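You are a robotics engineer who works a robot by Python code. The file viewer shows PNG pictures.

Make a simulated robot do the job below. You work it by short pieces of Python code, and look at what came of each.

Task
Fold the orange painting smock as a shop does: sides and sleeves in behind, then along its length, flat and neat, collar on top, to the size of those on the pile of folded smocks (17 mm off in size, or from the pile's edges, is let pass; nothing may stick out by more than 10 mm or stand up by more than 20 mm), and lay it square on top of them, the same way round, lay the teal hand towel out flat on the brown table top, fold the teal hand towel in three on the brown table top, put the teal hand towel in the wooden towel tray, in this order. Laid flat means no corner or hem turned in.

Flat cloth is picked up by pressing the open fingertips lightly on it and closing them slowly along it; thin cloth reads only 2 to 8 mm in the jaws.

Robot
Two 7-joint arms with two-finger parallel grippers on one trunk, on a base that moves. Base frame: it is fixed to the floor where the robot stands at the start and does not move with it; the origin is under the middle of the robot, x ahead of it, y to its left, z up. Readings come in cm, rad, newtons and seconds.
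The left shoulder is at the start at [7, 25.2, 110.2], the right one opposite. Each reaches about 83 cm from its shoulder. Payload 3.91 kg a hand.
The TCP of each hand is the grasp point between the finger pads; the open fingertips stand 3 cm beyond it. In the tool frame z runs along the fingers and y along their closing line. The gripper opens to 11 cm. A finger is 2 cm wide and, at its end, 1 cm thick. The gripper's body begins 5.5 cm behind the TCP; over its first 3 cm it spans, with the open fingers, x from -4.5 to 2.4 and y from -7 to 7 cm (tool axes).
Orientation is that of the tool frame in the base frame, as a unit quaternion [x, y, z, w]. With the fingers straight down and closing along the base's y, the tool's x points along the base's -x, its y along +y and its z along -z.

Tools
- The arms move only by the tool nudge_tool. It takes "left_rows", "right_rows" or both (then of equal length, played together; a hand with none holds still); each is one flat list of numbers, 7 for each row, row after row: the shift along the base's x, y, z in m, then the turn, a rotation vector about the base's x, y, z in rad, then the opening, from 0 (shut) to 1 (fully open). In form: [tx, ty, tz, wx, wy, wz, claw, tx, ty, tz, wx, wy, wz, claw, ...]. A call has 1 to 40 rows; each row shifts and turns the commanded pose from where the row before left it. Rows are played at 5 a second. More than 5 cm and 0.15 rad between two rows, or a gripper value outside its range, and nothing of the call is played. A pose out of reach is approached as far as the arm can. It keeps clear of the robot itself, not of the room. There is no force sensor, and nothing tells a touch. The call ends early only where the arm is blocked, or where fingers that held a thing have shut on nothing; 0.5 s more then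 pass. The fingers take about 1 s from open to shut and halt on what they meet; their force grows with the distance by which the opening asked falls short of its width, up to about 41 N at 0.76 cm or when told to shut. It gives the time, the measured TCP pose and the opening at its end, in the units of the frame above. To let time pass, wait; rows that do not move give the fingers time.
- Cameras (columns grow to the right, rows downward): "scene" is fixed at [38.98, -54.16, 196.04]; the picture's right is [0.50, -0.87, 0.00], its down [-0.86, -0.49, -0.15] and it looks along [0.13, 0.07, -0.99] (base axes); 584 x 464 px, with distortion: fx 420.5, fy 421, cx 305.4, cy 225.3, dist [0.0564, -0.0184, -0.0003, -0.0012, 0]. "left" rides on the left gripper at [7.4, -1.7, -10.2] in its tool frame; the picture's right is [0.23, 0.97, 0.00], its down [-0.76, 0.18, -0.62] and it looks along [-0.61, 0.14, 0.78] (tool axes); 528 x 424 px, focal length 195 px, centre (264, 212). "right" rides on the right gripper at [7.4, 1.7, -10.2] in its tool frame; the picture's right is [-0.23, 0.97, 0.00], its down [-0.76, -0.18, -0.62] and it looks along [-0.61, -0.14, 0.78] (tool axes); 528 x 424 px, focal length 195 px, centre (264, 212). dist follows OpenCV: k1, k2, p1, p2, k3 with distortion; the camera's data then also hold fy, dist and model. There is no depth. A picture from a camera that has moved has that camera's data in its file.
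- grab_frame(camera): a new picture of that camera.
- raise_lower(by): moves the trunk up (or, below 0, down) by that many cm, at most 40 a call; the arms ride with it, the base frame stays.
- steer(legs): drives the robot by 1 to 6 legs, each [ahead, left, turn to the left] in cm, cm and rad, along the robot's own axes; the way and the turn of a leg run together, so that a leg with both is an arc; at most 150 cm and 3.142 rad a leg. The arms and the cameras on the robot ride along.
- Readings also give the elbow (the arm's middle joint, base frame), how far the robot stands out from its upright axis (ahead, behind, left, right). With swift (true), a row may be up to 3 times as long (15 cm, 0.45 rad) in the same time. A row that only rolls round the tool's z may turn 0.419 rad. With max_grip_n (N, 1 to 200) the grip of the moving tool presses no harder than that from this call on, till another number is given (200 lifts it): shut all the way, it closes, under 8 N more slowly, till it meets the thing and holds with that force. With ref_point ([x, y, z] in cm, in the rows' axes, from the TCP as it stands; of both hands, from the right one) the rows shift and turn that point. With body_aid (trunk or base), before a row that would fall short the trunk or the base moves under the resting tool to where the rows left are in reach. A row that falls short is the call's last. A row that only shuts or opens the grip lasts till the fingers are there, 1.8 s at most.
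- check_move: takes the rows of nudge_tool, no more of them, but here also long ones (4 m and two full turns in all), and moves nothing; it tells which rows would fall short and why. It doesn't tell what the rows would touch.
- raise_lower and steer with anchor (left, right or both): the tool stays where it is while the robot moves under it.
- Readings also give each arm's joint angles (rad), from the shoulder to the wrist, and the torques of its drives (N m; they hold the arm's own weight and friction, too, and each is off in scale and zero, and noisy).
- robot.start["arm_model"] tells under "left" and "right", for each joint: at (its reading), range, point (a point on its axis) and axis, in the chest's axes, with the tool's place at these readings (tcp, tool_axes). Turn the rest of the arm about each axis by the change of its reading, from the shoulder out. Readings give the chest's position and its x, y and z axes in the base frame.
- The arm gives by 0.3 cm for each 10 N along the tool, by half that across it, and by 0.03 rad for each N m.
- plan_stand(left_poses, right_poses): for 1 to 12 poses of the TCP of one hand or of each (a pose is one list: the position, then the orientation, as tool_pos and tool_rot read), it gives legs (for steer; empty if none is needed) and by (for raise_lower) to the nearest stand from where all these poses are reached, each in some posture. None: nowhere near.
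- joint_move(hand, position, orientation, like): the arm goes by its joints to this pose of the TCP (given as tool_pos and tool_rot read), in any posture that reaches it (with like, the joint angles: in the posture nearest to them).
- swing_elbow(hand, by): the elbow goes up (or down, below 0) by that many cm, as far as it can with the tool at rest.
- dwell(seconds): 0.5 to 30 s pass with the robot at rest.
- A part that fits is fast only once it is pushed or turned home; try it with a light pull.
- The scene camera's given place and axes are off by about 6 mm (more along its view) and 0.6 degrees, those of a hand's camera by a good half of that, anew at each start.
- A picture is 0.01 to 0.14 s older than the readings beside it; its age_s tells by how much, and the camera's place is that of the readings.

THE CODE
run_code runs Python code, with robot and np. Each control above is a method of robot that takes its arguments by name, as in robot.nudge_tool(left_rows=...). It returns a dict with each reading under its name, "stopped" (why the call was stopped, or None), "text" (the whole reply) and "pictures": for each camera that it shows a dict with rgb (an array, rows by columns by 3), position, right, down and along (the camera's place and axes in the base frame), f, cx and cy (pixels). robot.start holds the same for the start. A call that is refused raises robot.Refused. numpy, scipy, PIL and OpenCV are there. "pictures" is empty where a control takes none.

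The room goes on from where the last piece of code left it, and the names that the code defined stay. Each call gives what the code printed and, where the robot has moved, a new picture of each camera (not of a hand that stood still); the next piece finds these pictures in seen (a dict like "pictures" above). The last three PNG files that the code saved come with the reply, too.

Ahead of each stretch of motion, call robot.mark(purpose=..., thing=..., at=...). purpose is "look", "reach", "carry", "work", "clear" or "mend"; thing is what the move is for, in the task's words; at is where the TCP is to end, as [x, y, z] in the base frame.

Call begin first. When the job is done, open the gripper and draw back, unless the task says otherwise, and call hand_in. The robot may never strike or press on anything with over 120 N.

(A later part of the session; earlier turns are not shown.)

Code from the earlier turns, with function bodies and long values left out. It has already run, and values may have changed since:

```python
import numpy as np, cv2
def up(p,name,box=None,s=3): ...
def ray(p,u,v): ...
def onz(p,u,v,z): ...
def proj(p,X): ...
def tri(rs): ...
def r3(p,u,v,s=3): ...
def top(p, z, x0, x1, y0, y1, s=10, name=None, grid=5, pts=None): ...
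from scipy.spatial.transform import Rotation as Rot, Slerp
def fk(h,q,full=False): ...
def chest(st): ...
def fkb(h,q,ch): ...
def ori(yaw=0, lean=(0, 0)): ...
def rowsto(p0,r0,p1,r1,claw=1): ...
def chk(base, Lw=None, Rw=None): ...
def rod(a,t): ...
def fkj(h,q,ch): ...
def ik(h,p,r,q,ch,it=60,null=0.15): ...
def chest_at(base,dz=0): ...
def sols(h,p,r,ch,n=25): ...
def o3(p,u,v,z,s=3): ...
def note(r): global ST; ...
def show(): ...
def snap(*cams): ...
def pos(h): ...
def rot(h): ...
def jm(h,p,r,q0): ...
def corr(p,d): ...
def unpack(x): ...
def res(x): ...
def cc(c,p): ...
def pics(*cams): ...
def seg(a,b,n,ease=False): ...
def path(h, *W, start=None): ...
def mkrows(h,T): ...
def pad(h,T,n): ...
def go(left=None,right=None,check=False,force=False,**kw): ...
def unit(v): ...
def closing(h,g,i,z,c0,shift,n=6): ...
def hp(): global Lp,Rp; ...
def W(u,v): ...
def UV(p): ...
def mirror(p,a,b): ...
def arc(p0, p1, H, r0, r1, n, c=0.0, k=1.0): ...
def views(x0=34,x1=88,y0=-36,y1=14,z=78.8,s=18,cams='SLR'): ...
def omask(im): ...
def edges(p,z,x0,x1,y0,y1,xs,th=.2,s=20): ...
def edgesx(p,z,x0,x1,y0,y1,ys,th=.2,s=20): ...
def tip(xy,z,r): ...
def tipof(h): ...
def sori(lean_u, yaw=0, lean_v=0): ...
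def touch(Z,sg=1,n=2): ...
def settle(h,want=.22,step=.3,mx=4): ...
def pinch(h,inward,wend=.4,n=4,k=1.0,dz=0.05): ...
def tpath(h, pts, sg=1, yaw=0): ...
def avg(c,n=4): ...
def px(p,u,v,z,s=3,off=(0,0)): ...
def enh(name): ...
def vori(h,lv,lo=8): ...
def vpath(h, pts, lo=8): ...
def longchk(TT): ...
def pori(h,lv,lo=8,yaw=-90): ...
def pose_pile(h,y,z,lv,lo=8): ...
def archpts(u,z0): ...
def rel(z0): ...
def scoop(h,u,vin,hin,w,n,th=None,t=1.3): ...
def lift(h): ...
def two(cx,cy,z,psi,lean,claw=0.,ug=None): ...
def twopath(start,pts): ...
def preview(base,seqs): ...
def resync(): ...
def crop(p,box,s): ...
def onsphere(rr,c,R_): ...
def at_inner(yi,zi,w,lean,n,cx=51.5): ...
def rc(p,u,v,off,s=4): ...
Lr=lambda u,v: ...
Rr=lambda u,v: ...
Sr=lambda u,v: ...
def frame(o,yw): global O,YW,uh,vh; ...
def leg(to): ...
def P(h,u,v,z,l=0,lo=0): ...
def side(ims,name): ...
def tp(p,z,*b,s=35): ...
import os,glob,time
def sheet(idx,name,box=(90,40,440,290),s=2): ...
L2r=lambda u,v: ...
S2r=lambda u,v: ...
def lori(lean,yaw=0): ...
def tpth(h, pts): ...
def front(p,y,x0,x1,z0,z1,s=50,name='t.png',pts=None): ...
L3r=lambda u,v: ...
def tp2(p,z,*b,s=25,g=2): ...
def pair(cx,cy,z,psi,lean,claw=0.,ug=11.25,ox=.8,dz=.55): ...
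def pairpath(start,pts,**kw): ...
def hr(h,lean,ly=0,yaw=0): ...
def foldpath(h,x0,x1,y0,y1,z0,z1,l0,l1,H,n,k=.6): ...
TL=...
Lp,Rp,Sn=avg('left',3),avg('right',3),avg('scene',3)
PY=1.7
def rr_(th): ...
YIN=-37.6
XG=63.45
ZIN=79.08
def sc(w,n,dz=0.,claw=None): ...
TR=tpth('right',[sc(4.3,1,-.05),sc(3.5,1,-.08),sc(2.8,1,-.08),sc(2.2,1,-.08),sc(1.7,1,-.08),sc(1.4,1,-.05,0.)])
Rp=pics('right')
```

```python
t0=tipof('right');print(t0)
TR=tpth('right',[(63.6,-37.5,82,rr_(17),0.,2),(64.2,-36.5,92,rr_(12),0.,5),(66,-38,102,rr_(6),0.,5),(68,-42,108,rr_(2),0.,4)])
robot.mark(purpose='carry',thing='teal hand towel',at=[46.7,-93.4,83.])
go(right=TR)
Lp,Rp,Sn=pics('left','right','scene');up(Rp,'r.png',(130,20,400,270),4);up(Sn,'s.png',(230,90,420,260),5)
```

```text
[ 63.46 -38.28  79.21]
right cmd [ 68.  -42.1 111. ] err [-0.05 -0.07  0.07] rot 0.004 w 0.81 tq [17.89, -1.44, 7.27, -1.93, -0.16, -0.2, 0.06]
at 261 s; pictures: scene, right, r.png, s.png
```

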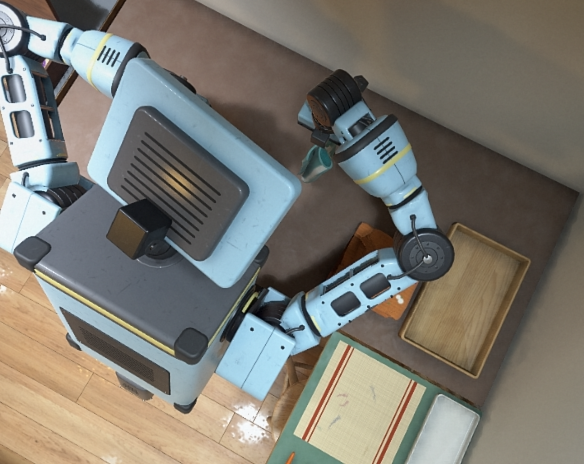

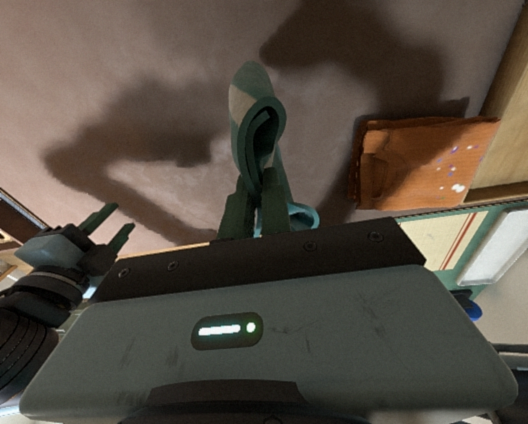

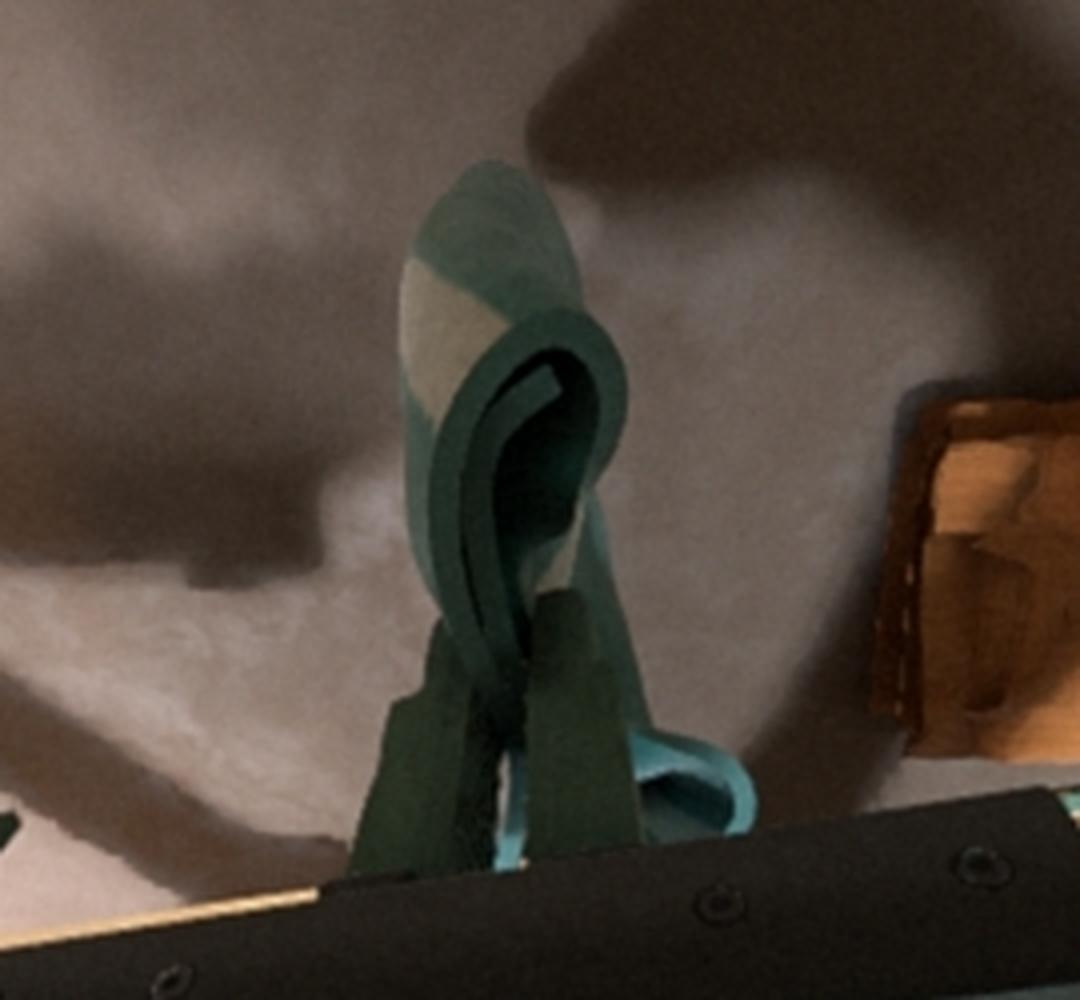

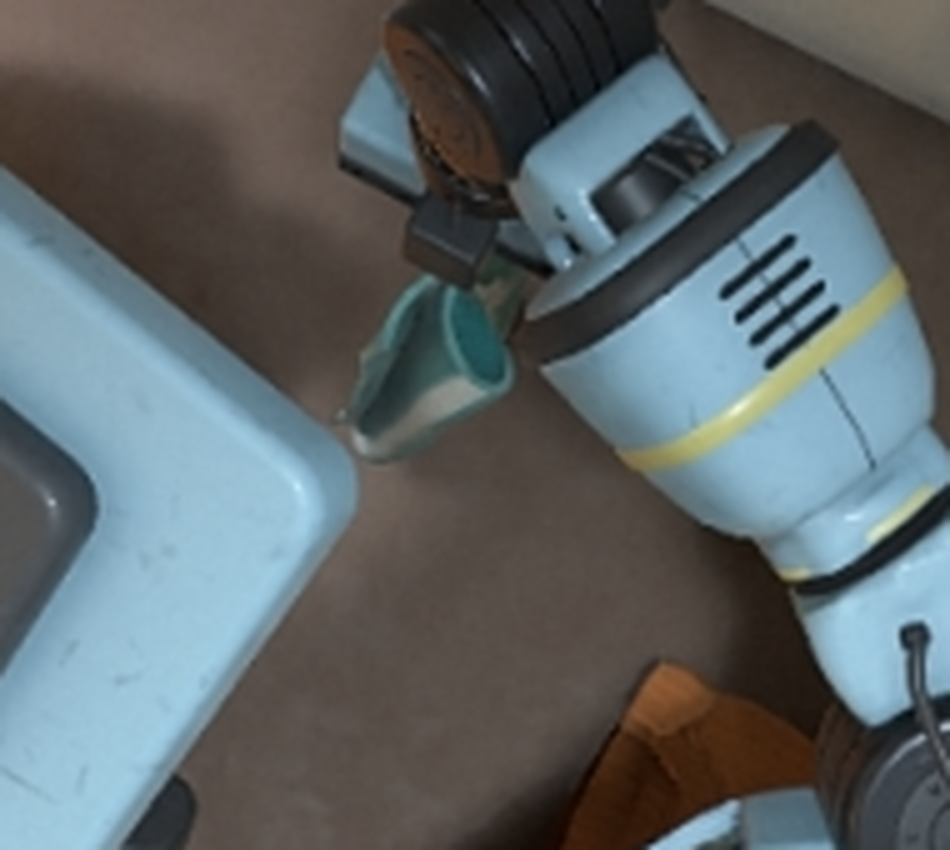

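```python
TR=tpth('right',[(71.5,-50,110.5,hr('right',-6,0,78),0.,4),(75.5,-66,111.5,hr('right',-14,0,48),0.,6),(77,-82,111,hr('right',-22,0,18),0.,6),(76.8,-90,110,hr('right',-26,0,5),0.,4),(76.3,-92.4,109.3,hr('right',-27,0,1.5),0.,3)])
print(longchk({'right':TR}))
go(right=TR);show()
time.sleep(1.5)
Rp,Sn=pics('right','scene');up(Rp,'r.png',None,2);up(Sn,'s.png',(380,150,584,400),4)
```

```text
every row is in reach
right cmd [ 74.94 -92.44 111.97] err [-0.05 -0.05 -0.01] rot 0.007 w 0.81 tq [13.11, -6.73, 6.61, 1.01, 0.04, 0.57, 0.25]
left [57.96, -13.01, 97.06] [0.707, 0.707, 0.001, -0.001] w 3.89 q [2.487, 0.731, -1.805, 2.269, 1.824, -1.417, -0.084] tq [16.53, -0.65, 5.62, -1.34, 0.03, 0.02, 0.05]
right [74.89, -92.49, 111.96] [0.697, -0.677, 0.166, -0.168] w 0.81 q [2.449, 1.241, -1.447, 1.054, 1.543, -1.569, -1.791] tq [13.11, -6.73, 6.61, 1.01, 0.04, 0.57, 0.25]
t 266.2 base [20.19, -27.99, -0.007] chest [25.71, -28.06, 111.3]
at 268 s; pictures: scene, right, r.png, s.png
```

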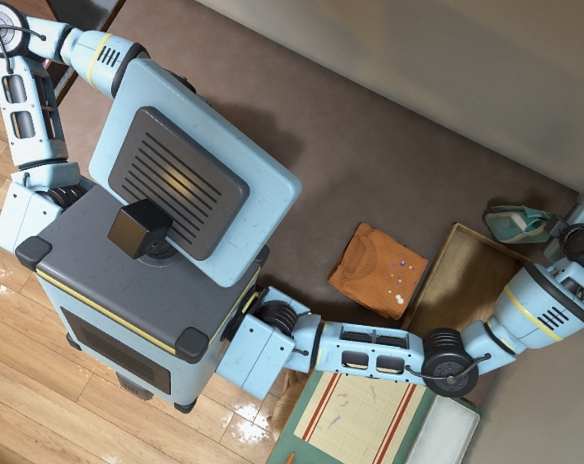

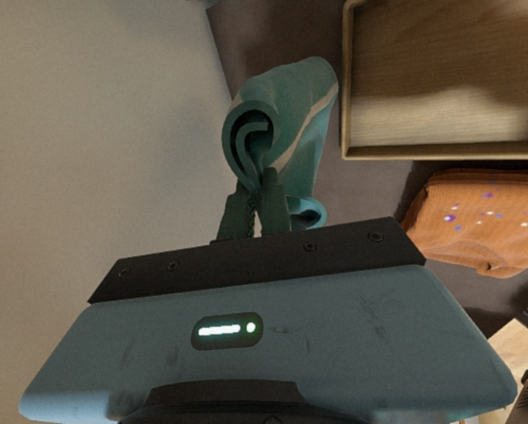

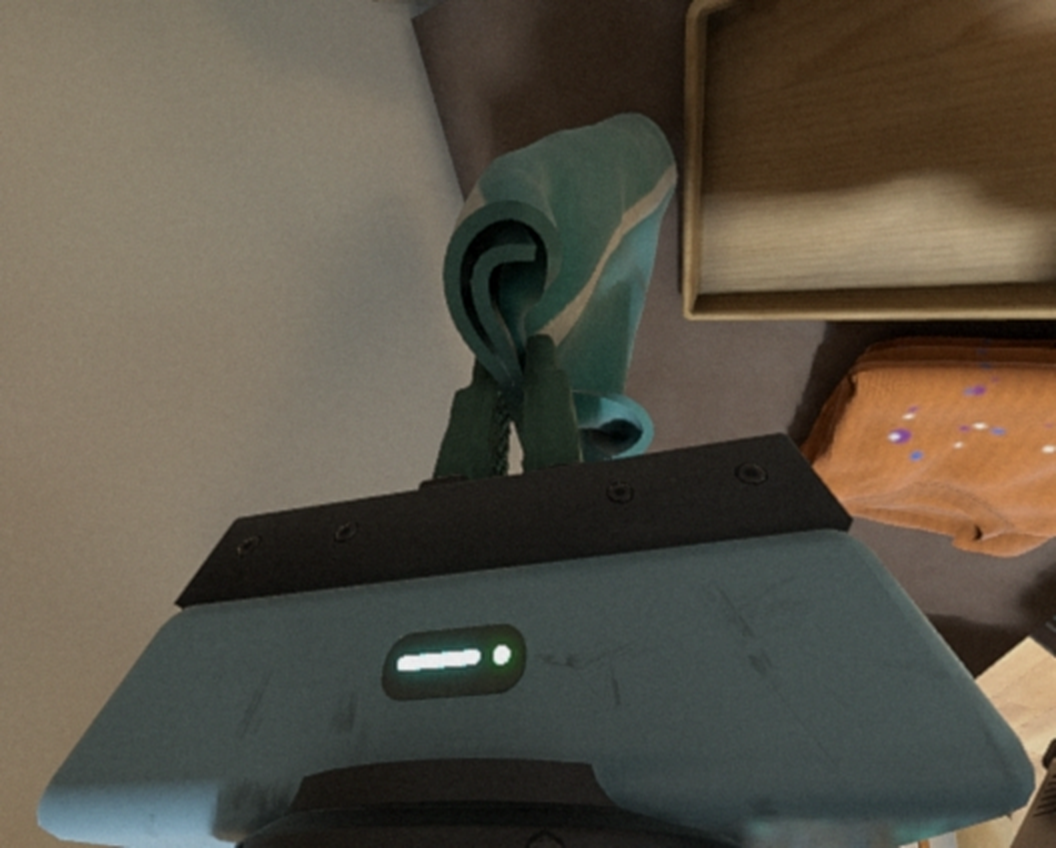

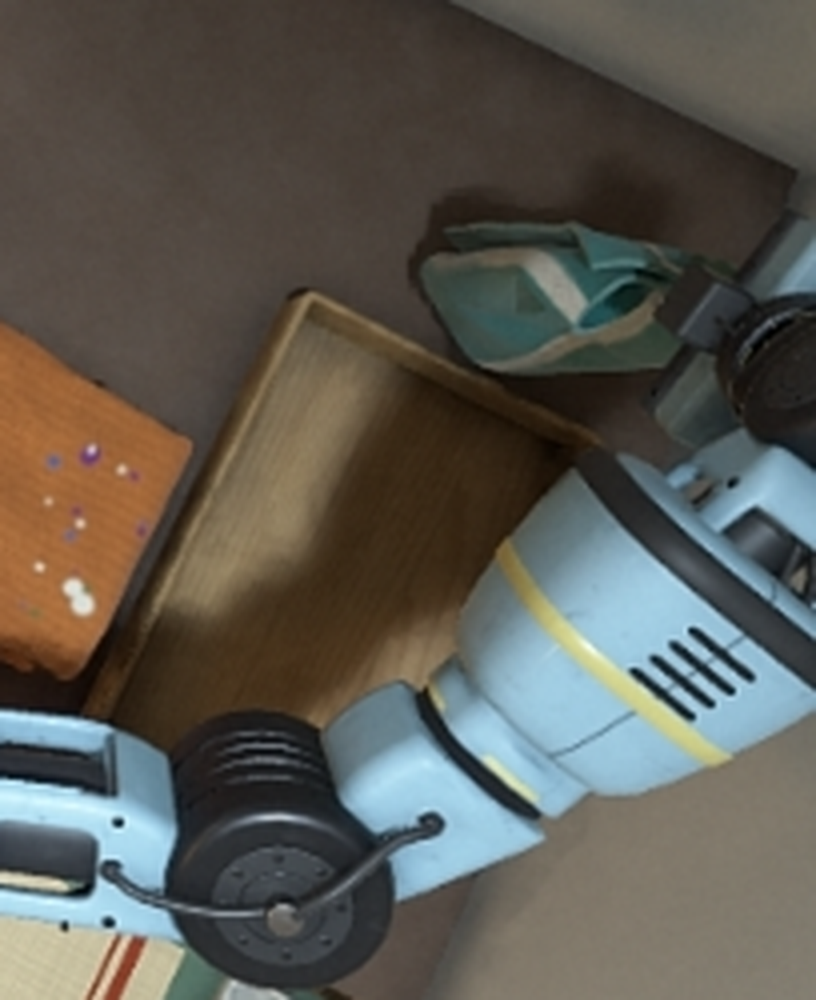

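```python
R2r=lambda u,v: rc(Rp,u,v,(0,0),2);S4r=lambda u,v: rc(Sn,u,v,(380,150),4)
print('stripe end',tri([R2r(674,170),S4r(478,365)]))
print('rim corner',tri([R2r(688,316),S4r(305,293)]))
for z in(82.7,):
    print([px(Rp,u,v,z,2) for u,v in[(700,310),(704,14),(684,319),(1050,311)]])
print('floor',px(Rp,705,292,78.9,2),px(Rp,1050,283,78.9,2))
print('bottom pts scene',[px(Sn,u,v,84,4,(380,150)) for u,v in[(422,268),(445,233),(478,367),(520,375),(560,372)]])
print('bottom pts R',[px(Rp,u,v,84.3,2) for u,v in[(630,113),(665,135),(676,175),(645,300)]])
up(Rp,'r.png',(200,30,380,250),5);enh('r.png');up(Sn,'s.png',(465,190,584,270),10)
```

```text
stripe end (array([ 75.64, -94.11,  82.77]), [0.73, 0.73])
rim corner (array([ 74.09, -81.87,  82.97]), [0.54, 0.54])
[array([ 73.63, -82.2 ,  82.7 ]), array([  74.81, -102.31,   82.7 ]), array([ 75.01, -81.24,  82.7 ]), array([ 51.62, -82.52,  82.7 ])]
floor [ 73.78 -82.34  78.9 ] [ 50.77 -82.9   78.9 ]
bottom pts scene [array([ 78.58, -87.7 ,  84.  ]), array([ 81.47, -87.97,  84.  ]), array([ 74.39, -93.84,  84.  ]), array([ 75.26, -96.46,  84.  ]), array([ 76.73, -98.64,  84.  ])]
bottom pts R [array([ 79.28, -98.18,  84.3 ]), array([ 76.76, -96.46,  84.3 ]), array([ 75.89, -93.82,  84.3 ]), array([ 78.34, -83.87,  84.3 ])]
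at 268 s; pictures: r.png, s.png
```

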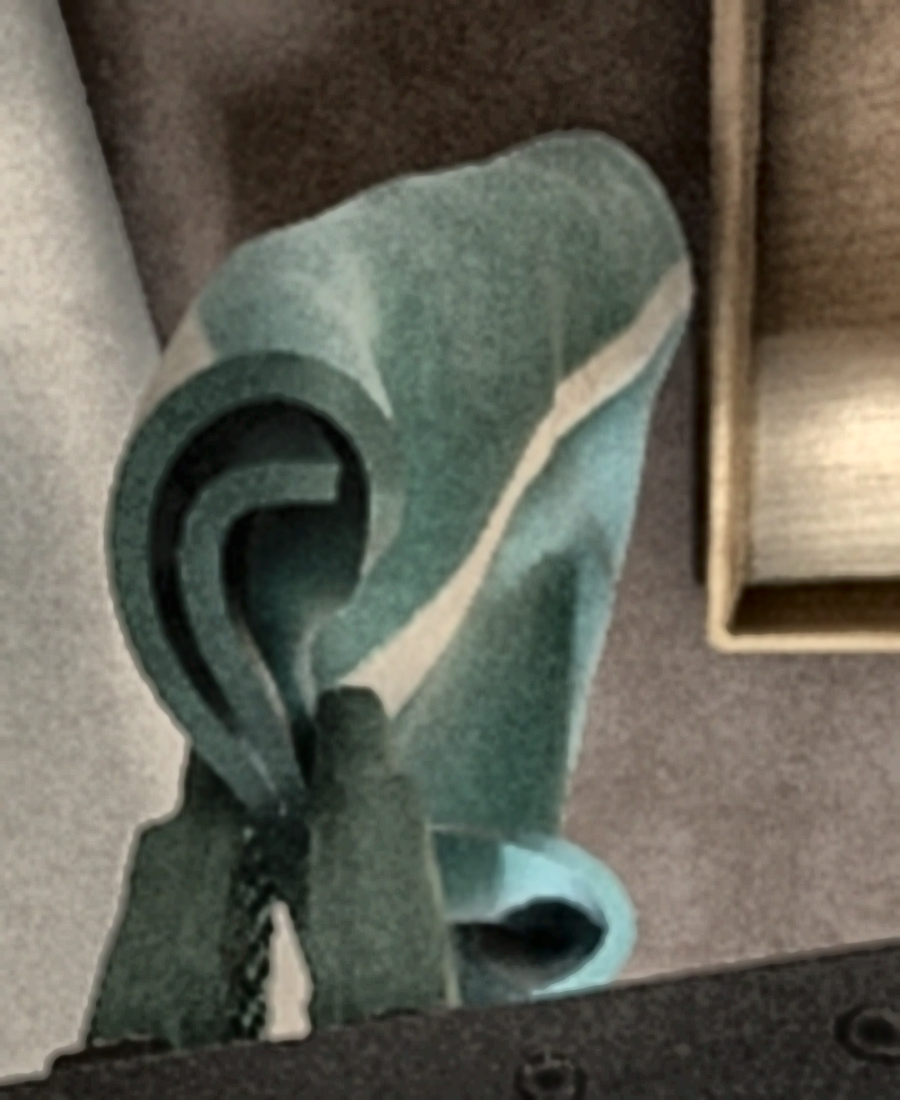

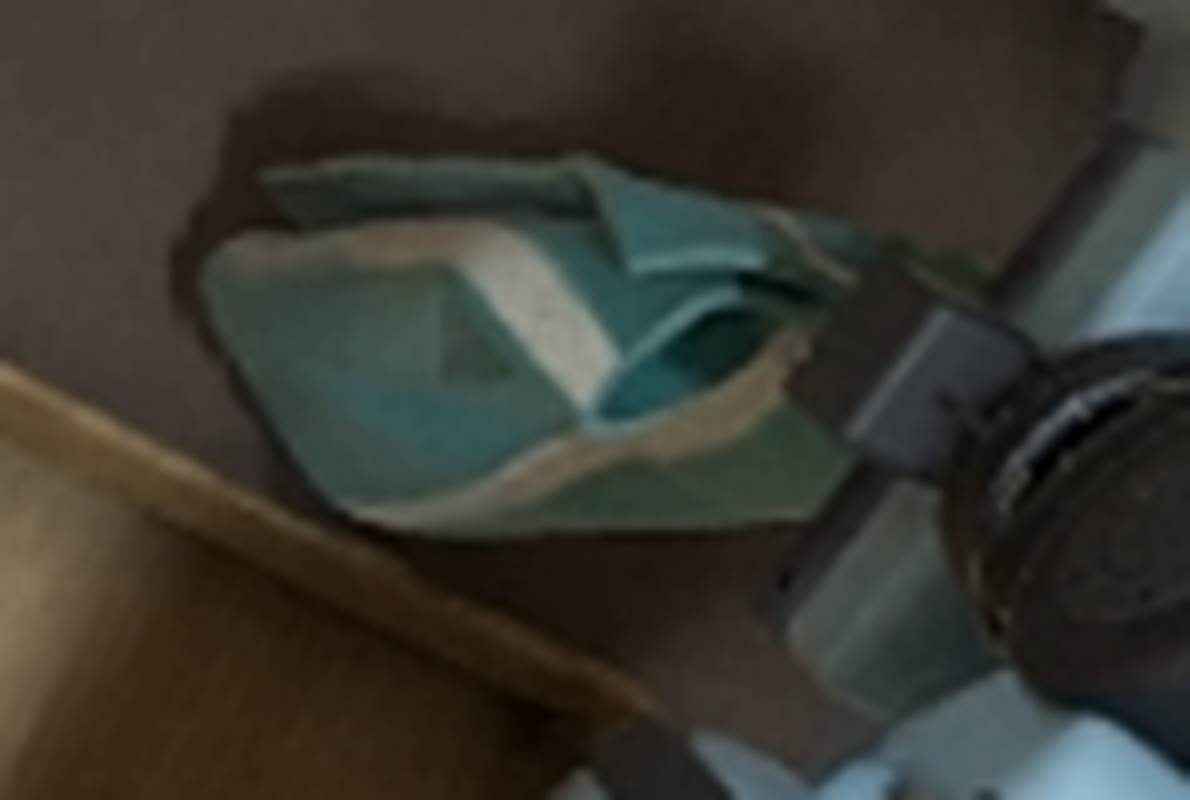

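```python
hq=lambda l: hr('right',l,0,1.5)
TR=tpth('right',[(74,-91.8,106.4,hq(-28),0.,2),(69,-91.6,103.2,hq(-30),0.,3),(62,-91.8,99,hq(-32),0.,4),(56,-92.1,93,hq(-32),0.,5),(53.3,-92.3,89,hq(-30),0.,3)])
go(right=TR)
Rp,Sn=pics('right','scene');up(Rp,'r.png',None,2);up(Sn,'s.png',(390,200,560,390),5)
```

```text
right cmd [ 51.8  -92.34  91.6 ] err [-0.1  -0.02  0.02] rot 0.002 w 0.81 tq [0.15, -4.13, 8.6, 0.46, 0.17, 0.52, 0.18]
at 272 s; pictures: scene, right, r.png, s.png
```

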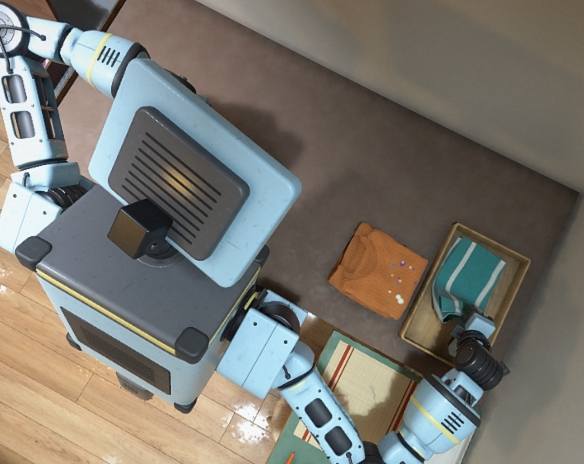

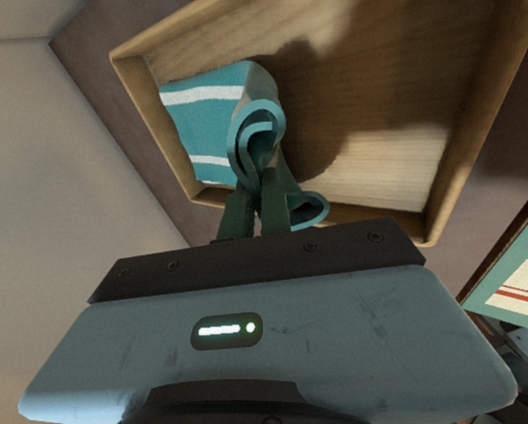

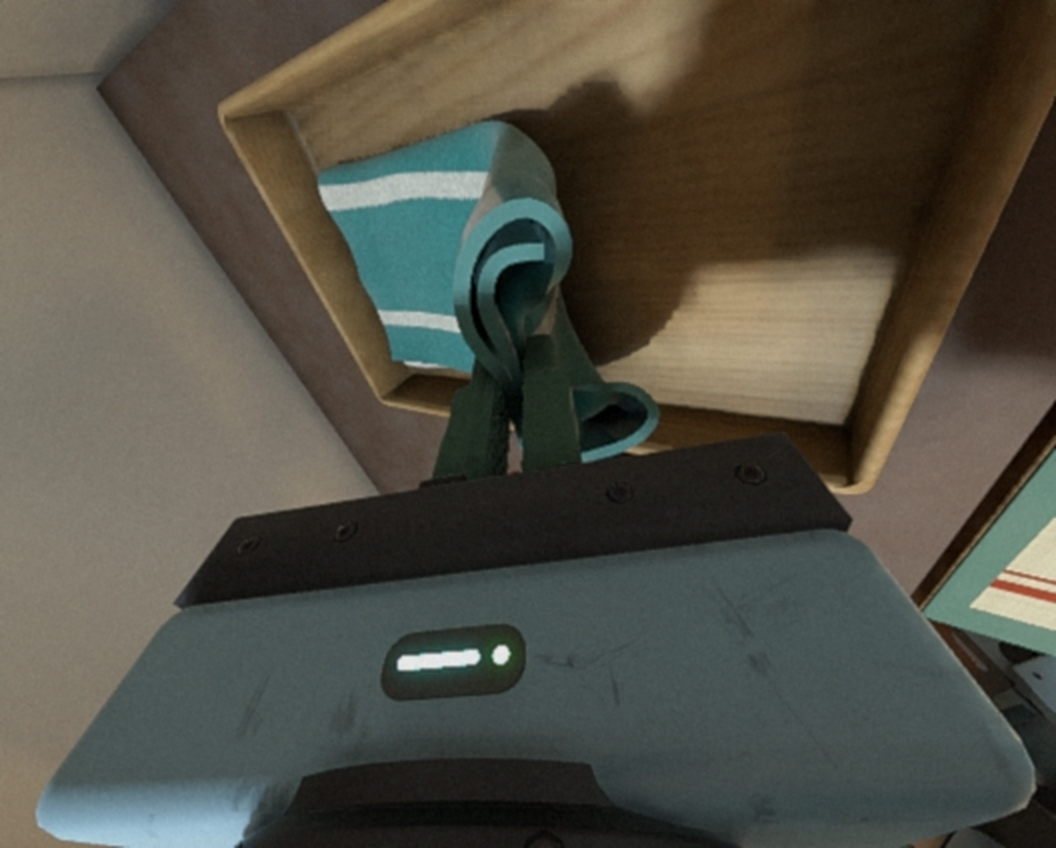

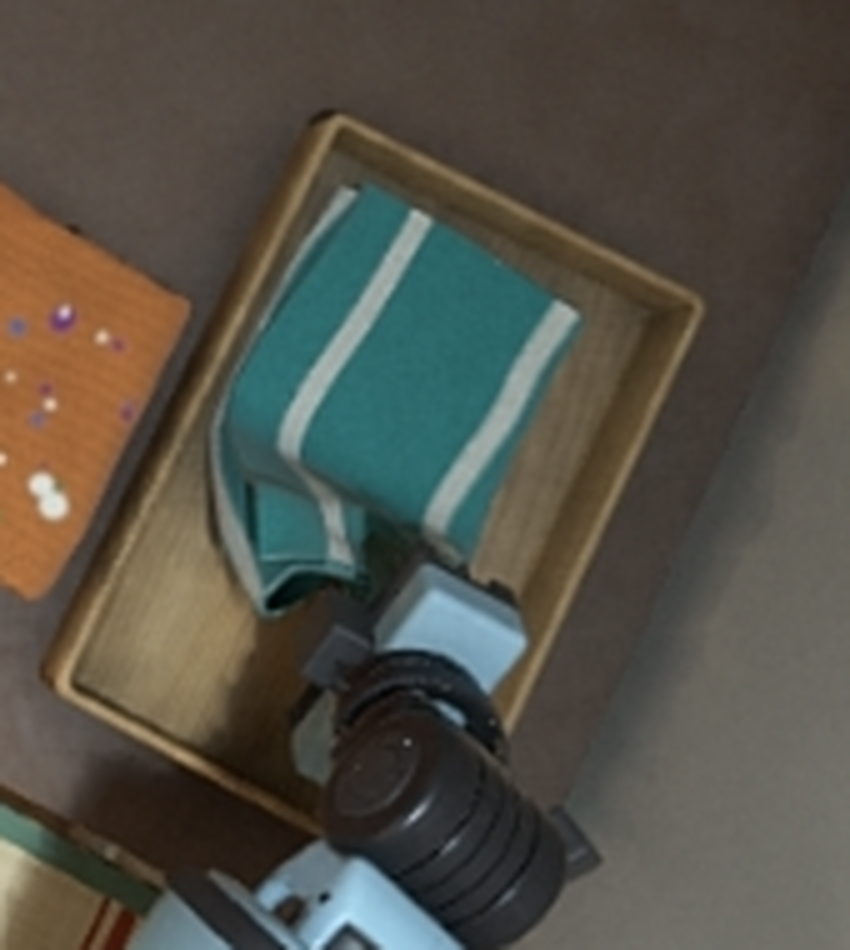

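```python
side([tp2(Sn,80,36,78,-108,-78,s=20,g=2),tp2(Rp,80.4,36,78,-108,-78,s=20,g=2)],'a.png')
print([px(Rp,u,v,82.9,2) for u,v in[(848,482),(395,398),(232,122)]],[px(Rp,u,v,79.2,2) for u,v in[(848,424),(412,375),(290,112),(893,280)]])
```

```text
[array([ 41.22, -83.61,  82.9 ]), array([ 72.81, -82.59,  82.9 ]), array([  74.94, -102.58,   82.9 ])] [array([ 41.31, -84.09,  79.2 ]), array([ 74.33, -82.38,  79.2 ]), array([  74.5 , -102.57,   79.2 ]), array([ 41.72, -91.59,  79.2 ])]
at 272 s; pictures: _t.png, a.png
```

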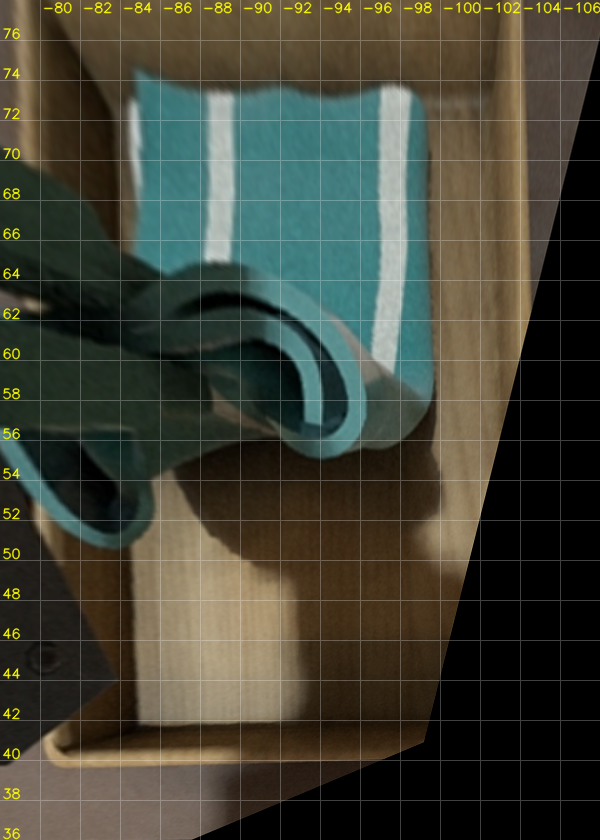

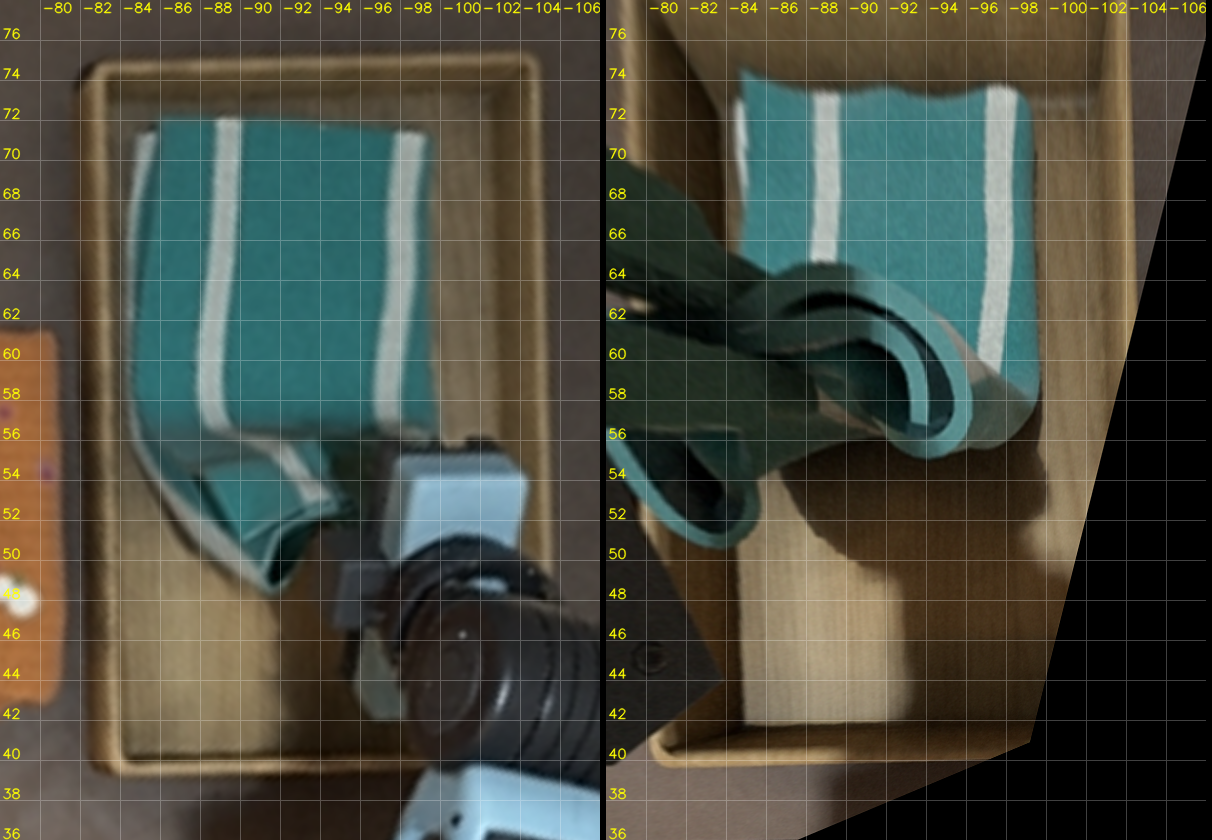

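```python
TR=tpth('right',[(50.3,-92.6,85,hq(-26),0.,3),(48.2,-92.9,82,hq(-21),0.,3),(47.5,-93.0,80.5,hq(-17),0.,3)])
go(right=TR)
Rp,Sn=pics('right','scene');up(Rp,'r.png',None,2);up(Sn,'s.png',(390,200,560,390),5)
```

```text
right cmd [ 46.62 -93.02  83.37] err [-0.04 -0.04  0.11] rot 0.009 w 0.81 tq [-2.07, -2.57, 7.62, 0.55, -0.13, -0.18, 0.08]
at 274 s; pictures: scene, right, r.png, s.png
```

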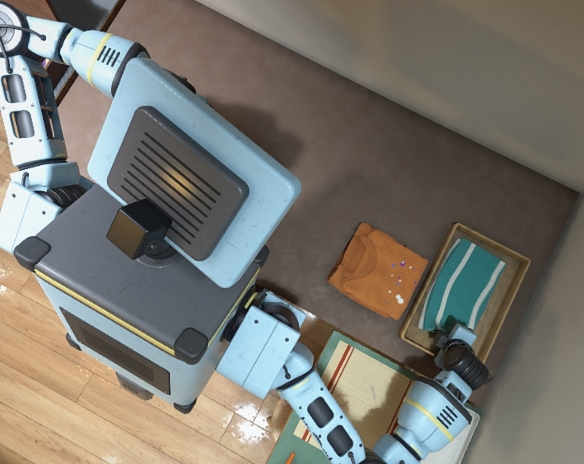

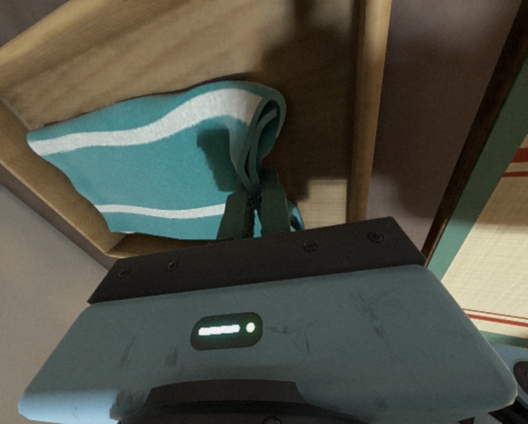

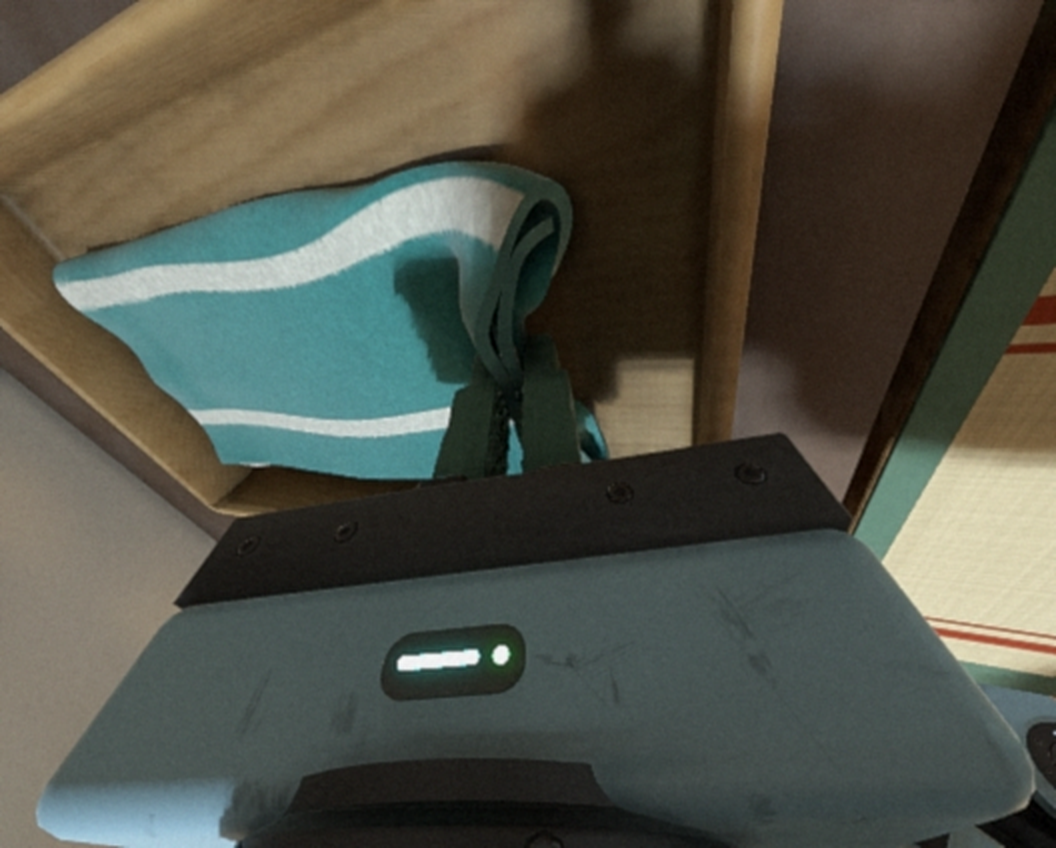

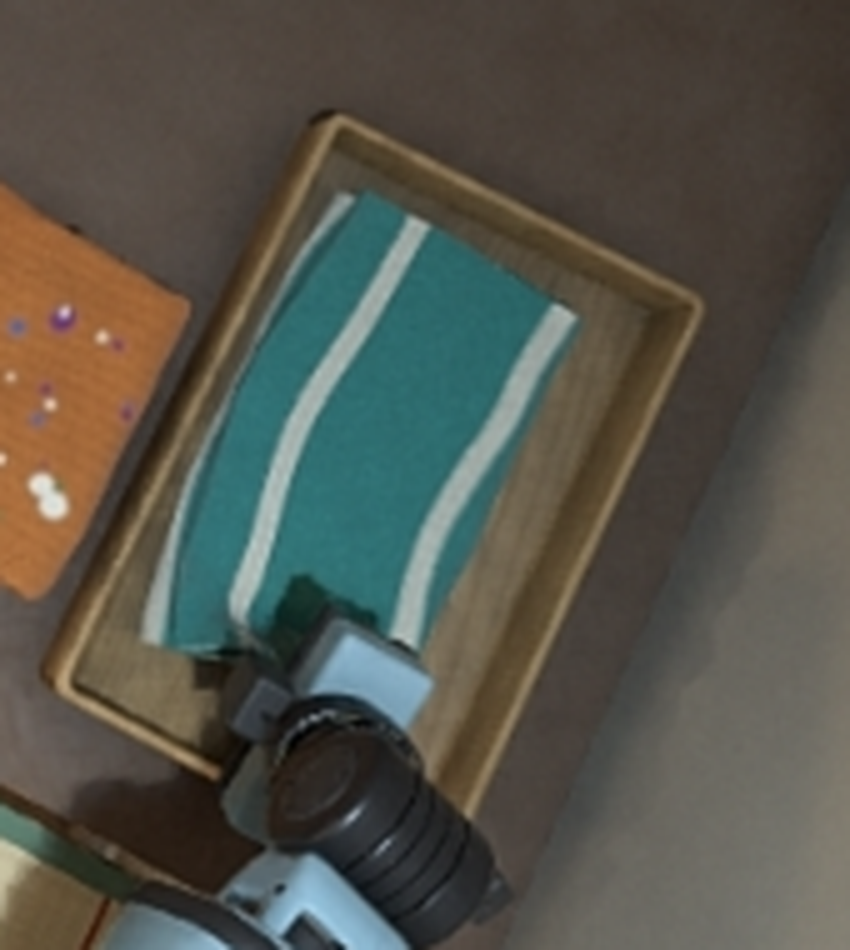

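```python
def rel(w,th,zin,n):
    a=np.radians(th);return (47.95-w/2*np.cos(a),-93.02,zin-w/2*np.sin(a),hq(-th),w/11,n)
TR=tpth('right',[rel(1.7,15,80.45,1),rel(2.8,10,80.35,2),rel(4.0,5,80.3,2),(45.9,-93.0,83,hq(-3),.37,2),(47,-92,90,hq(-2),.5,3),(49,-90,97,hq(0),.7,2)])
print(longchk({'right':TR}))
robot.mark(purpose='clear',thing='teal hand towel',at=[49.,-90.,100.])
go(right=TR)
time.sleep(1)
Rp,Sn=avg('right',3),avg('scene',3);up(Rp,'r.png',None,2);up(Sn,'s.png',(390,200,560,390),5)
side([tp2(Sn,80,36,78,-108,-78,s=20,g=2),tp2(Rp,80.4,36,78,-108,-78,s=20,g=2)],'a.png')
```

```text
every row is in reach
right cmd [ 49. -90. 100.] err [-0.11  0.01  0.11] rot 0.005 w 7.66 tq [2.34, -1.62, 7.96, -0.66, 0.06, -0.07, 0.0]
at 277 s; pictures: scene, right, s.png, _t.png, a.png
```

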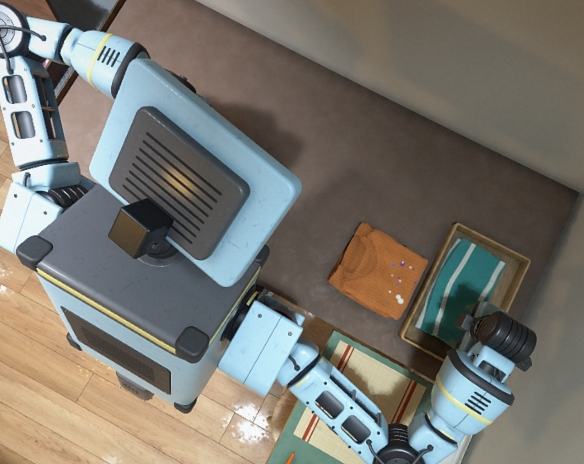

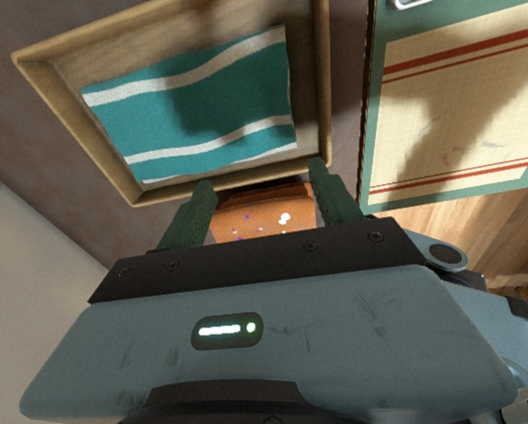

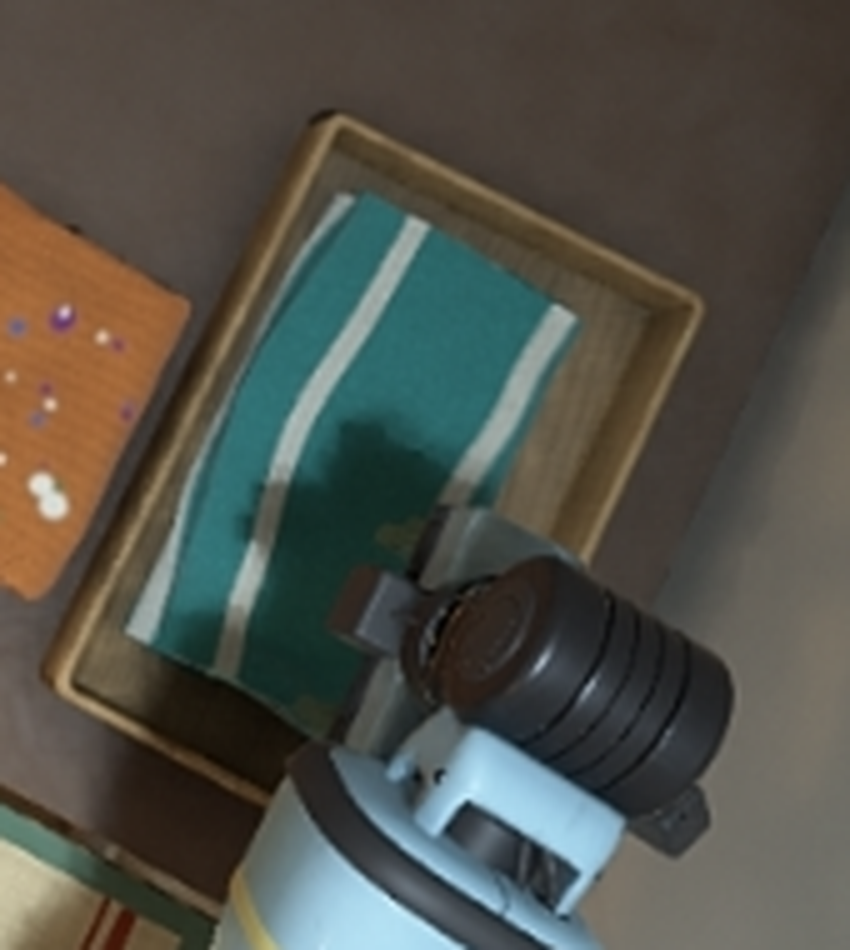

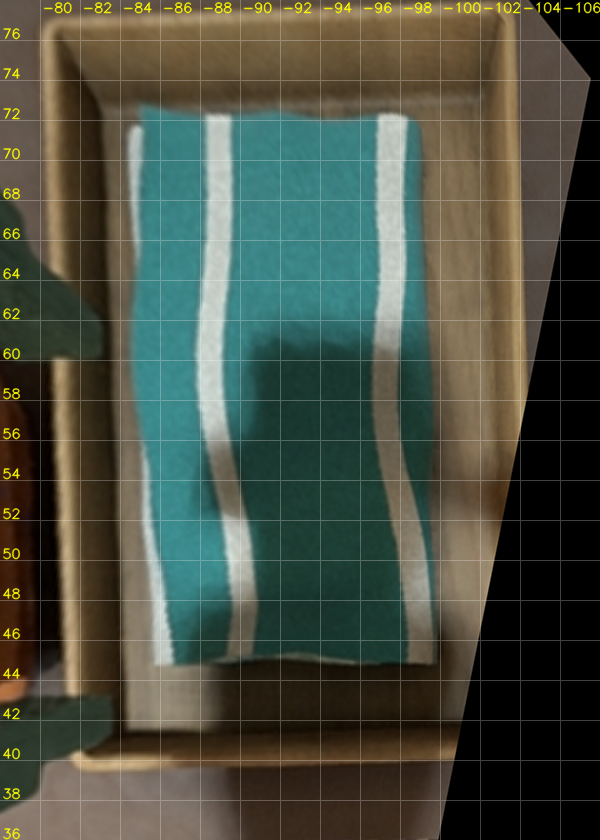

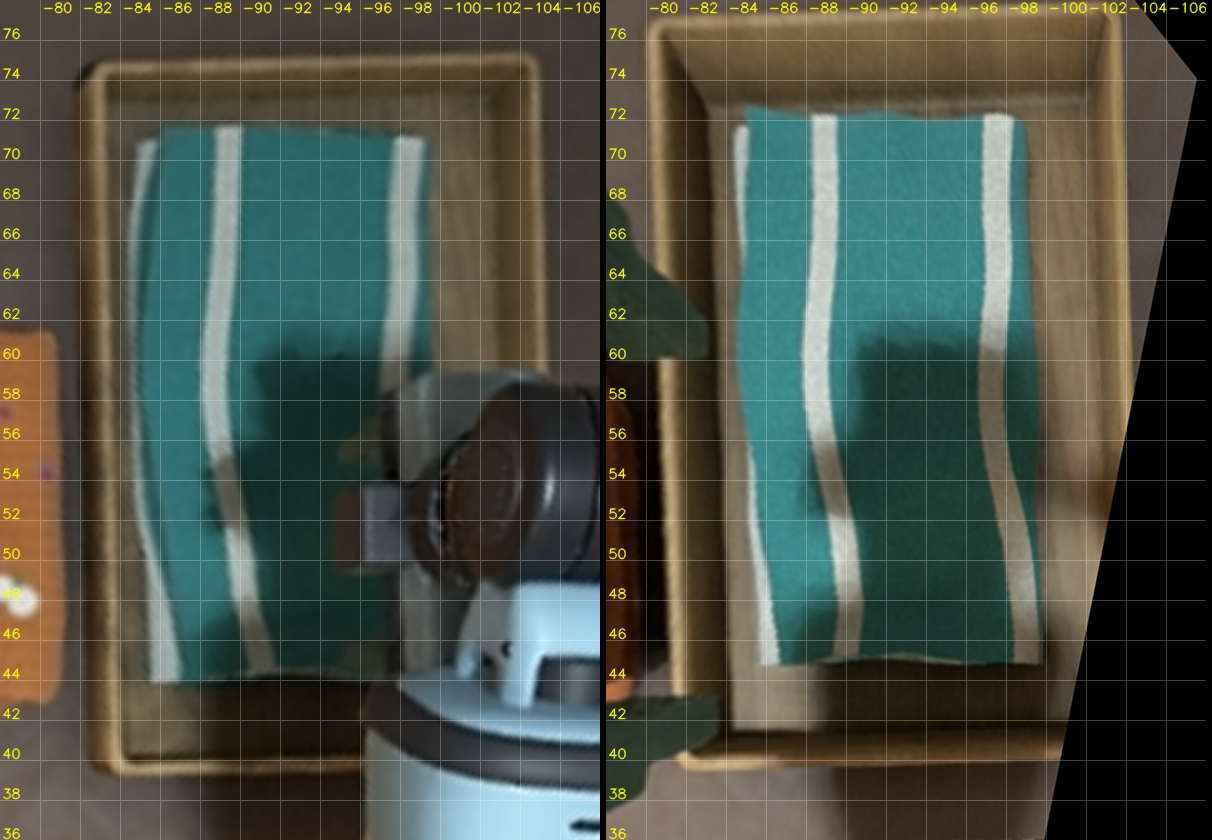

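```python
up(Rp,'r.png',(70,10,330,200),5);enh('r.png');up(Sn,'s.png',(405,230,525,360),9);enh('s.png')
print(Rp['position'])
```

```text
[ 47.27 -97.26 110.25]
at 277 s; pictures: r.png, s.png
```

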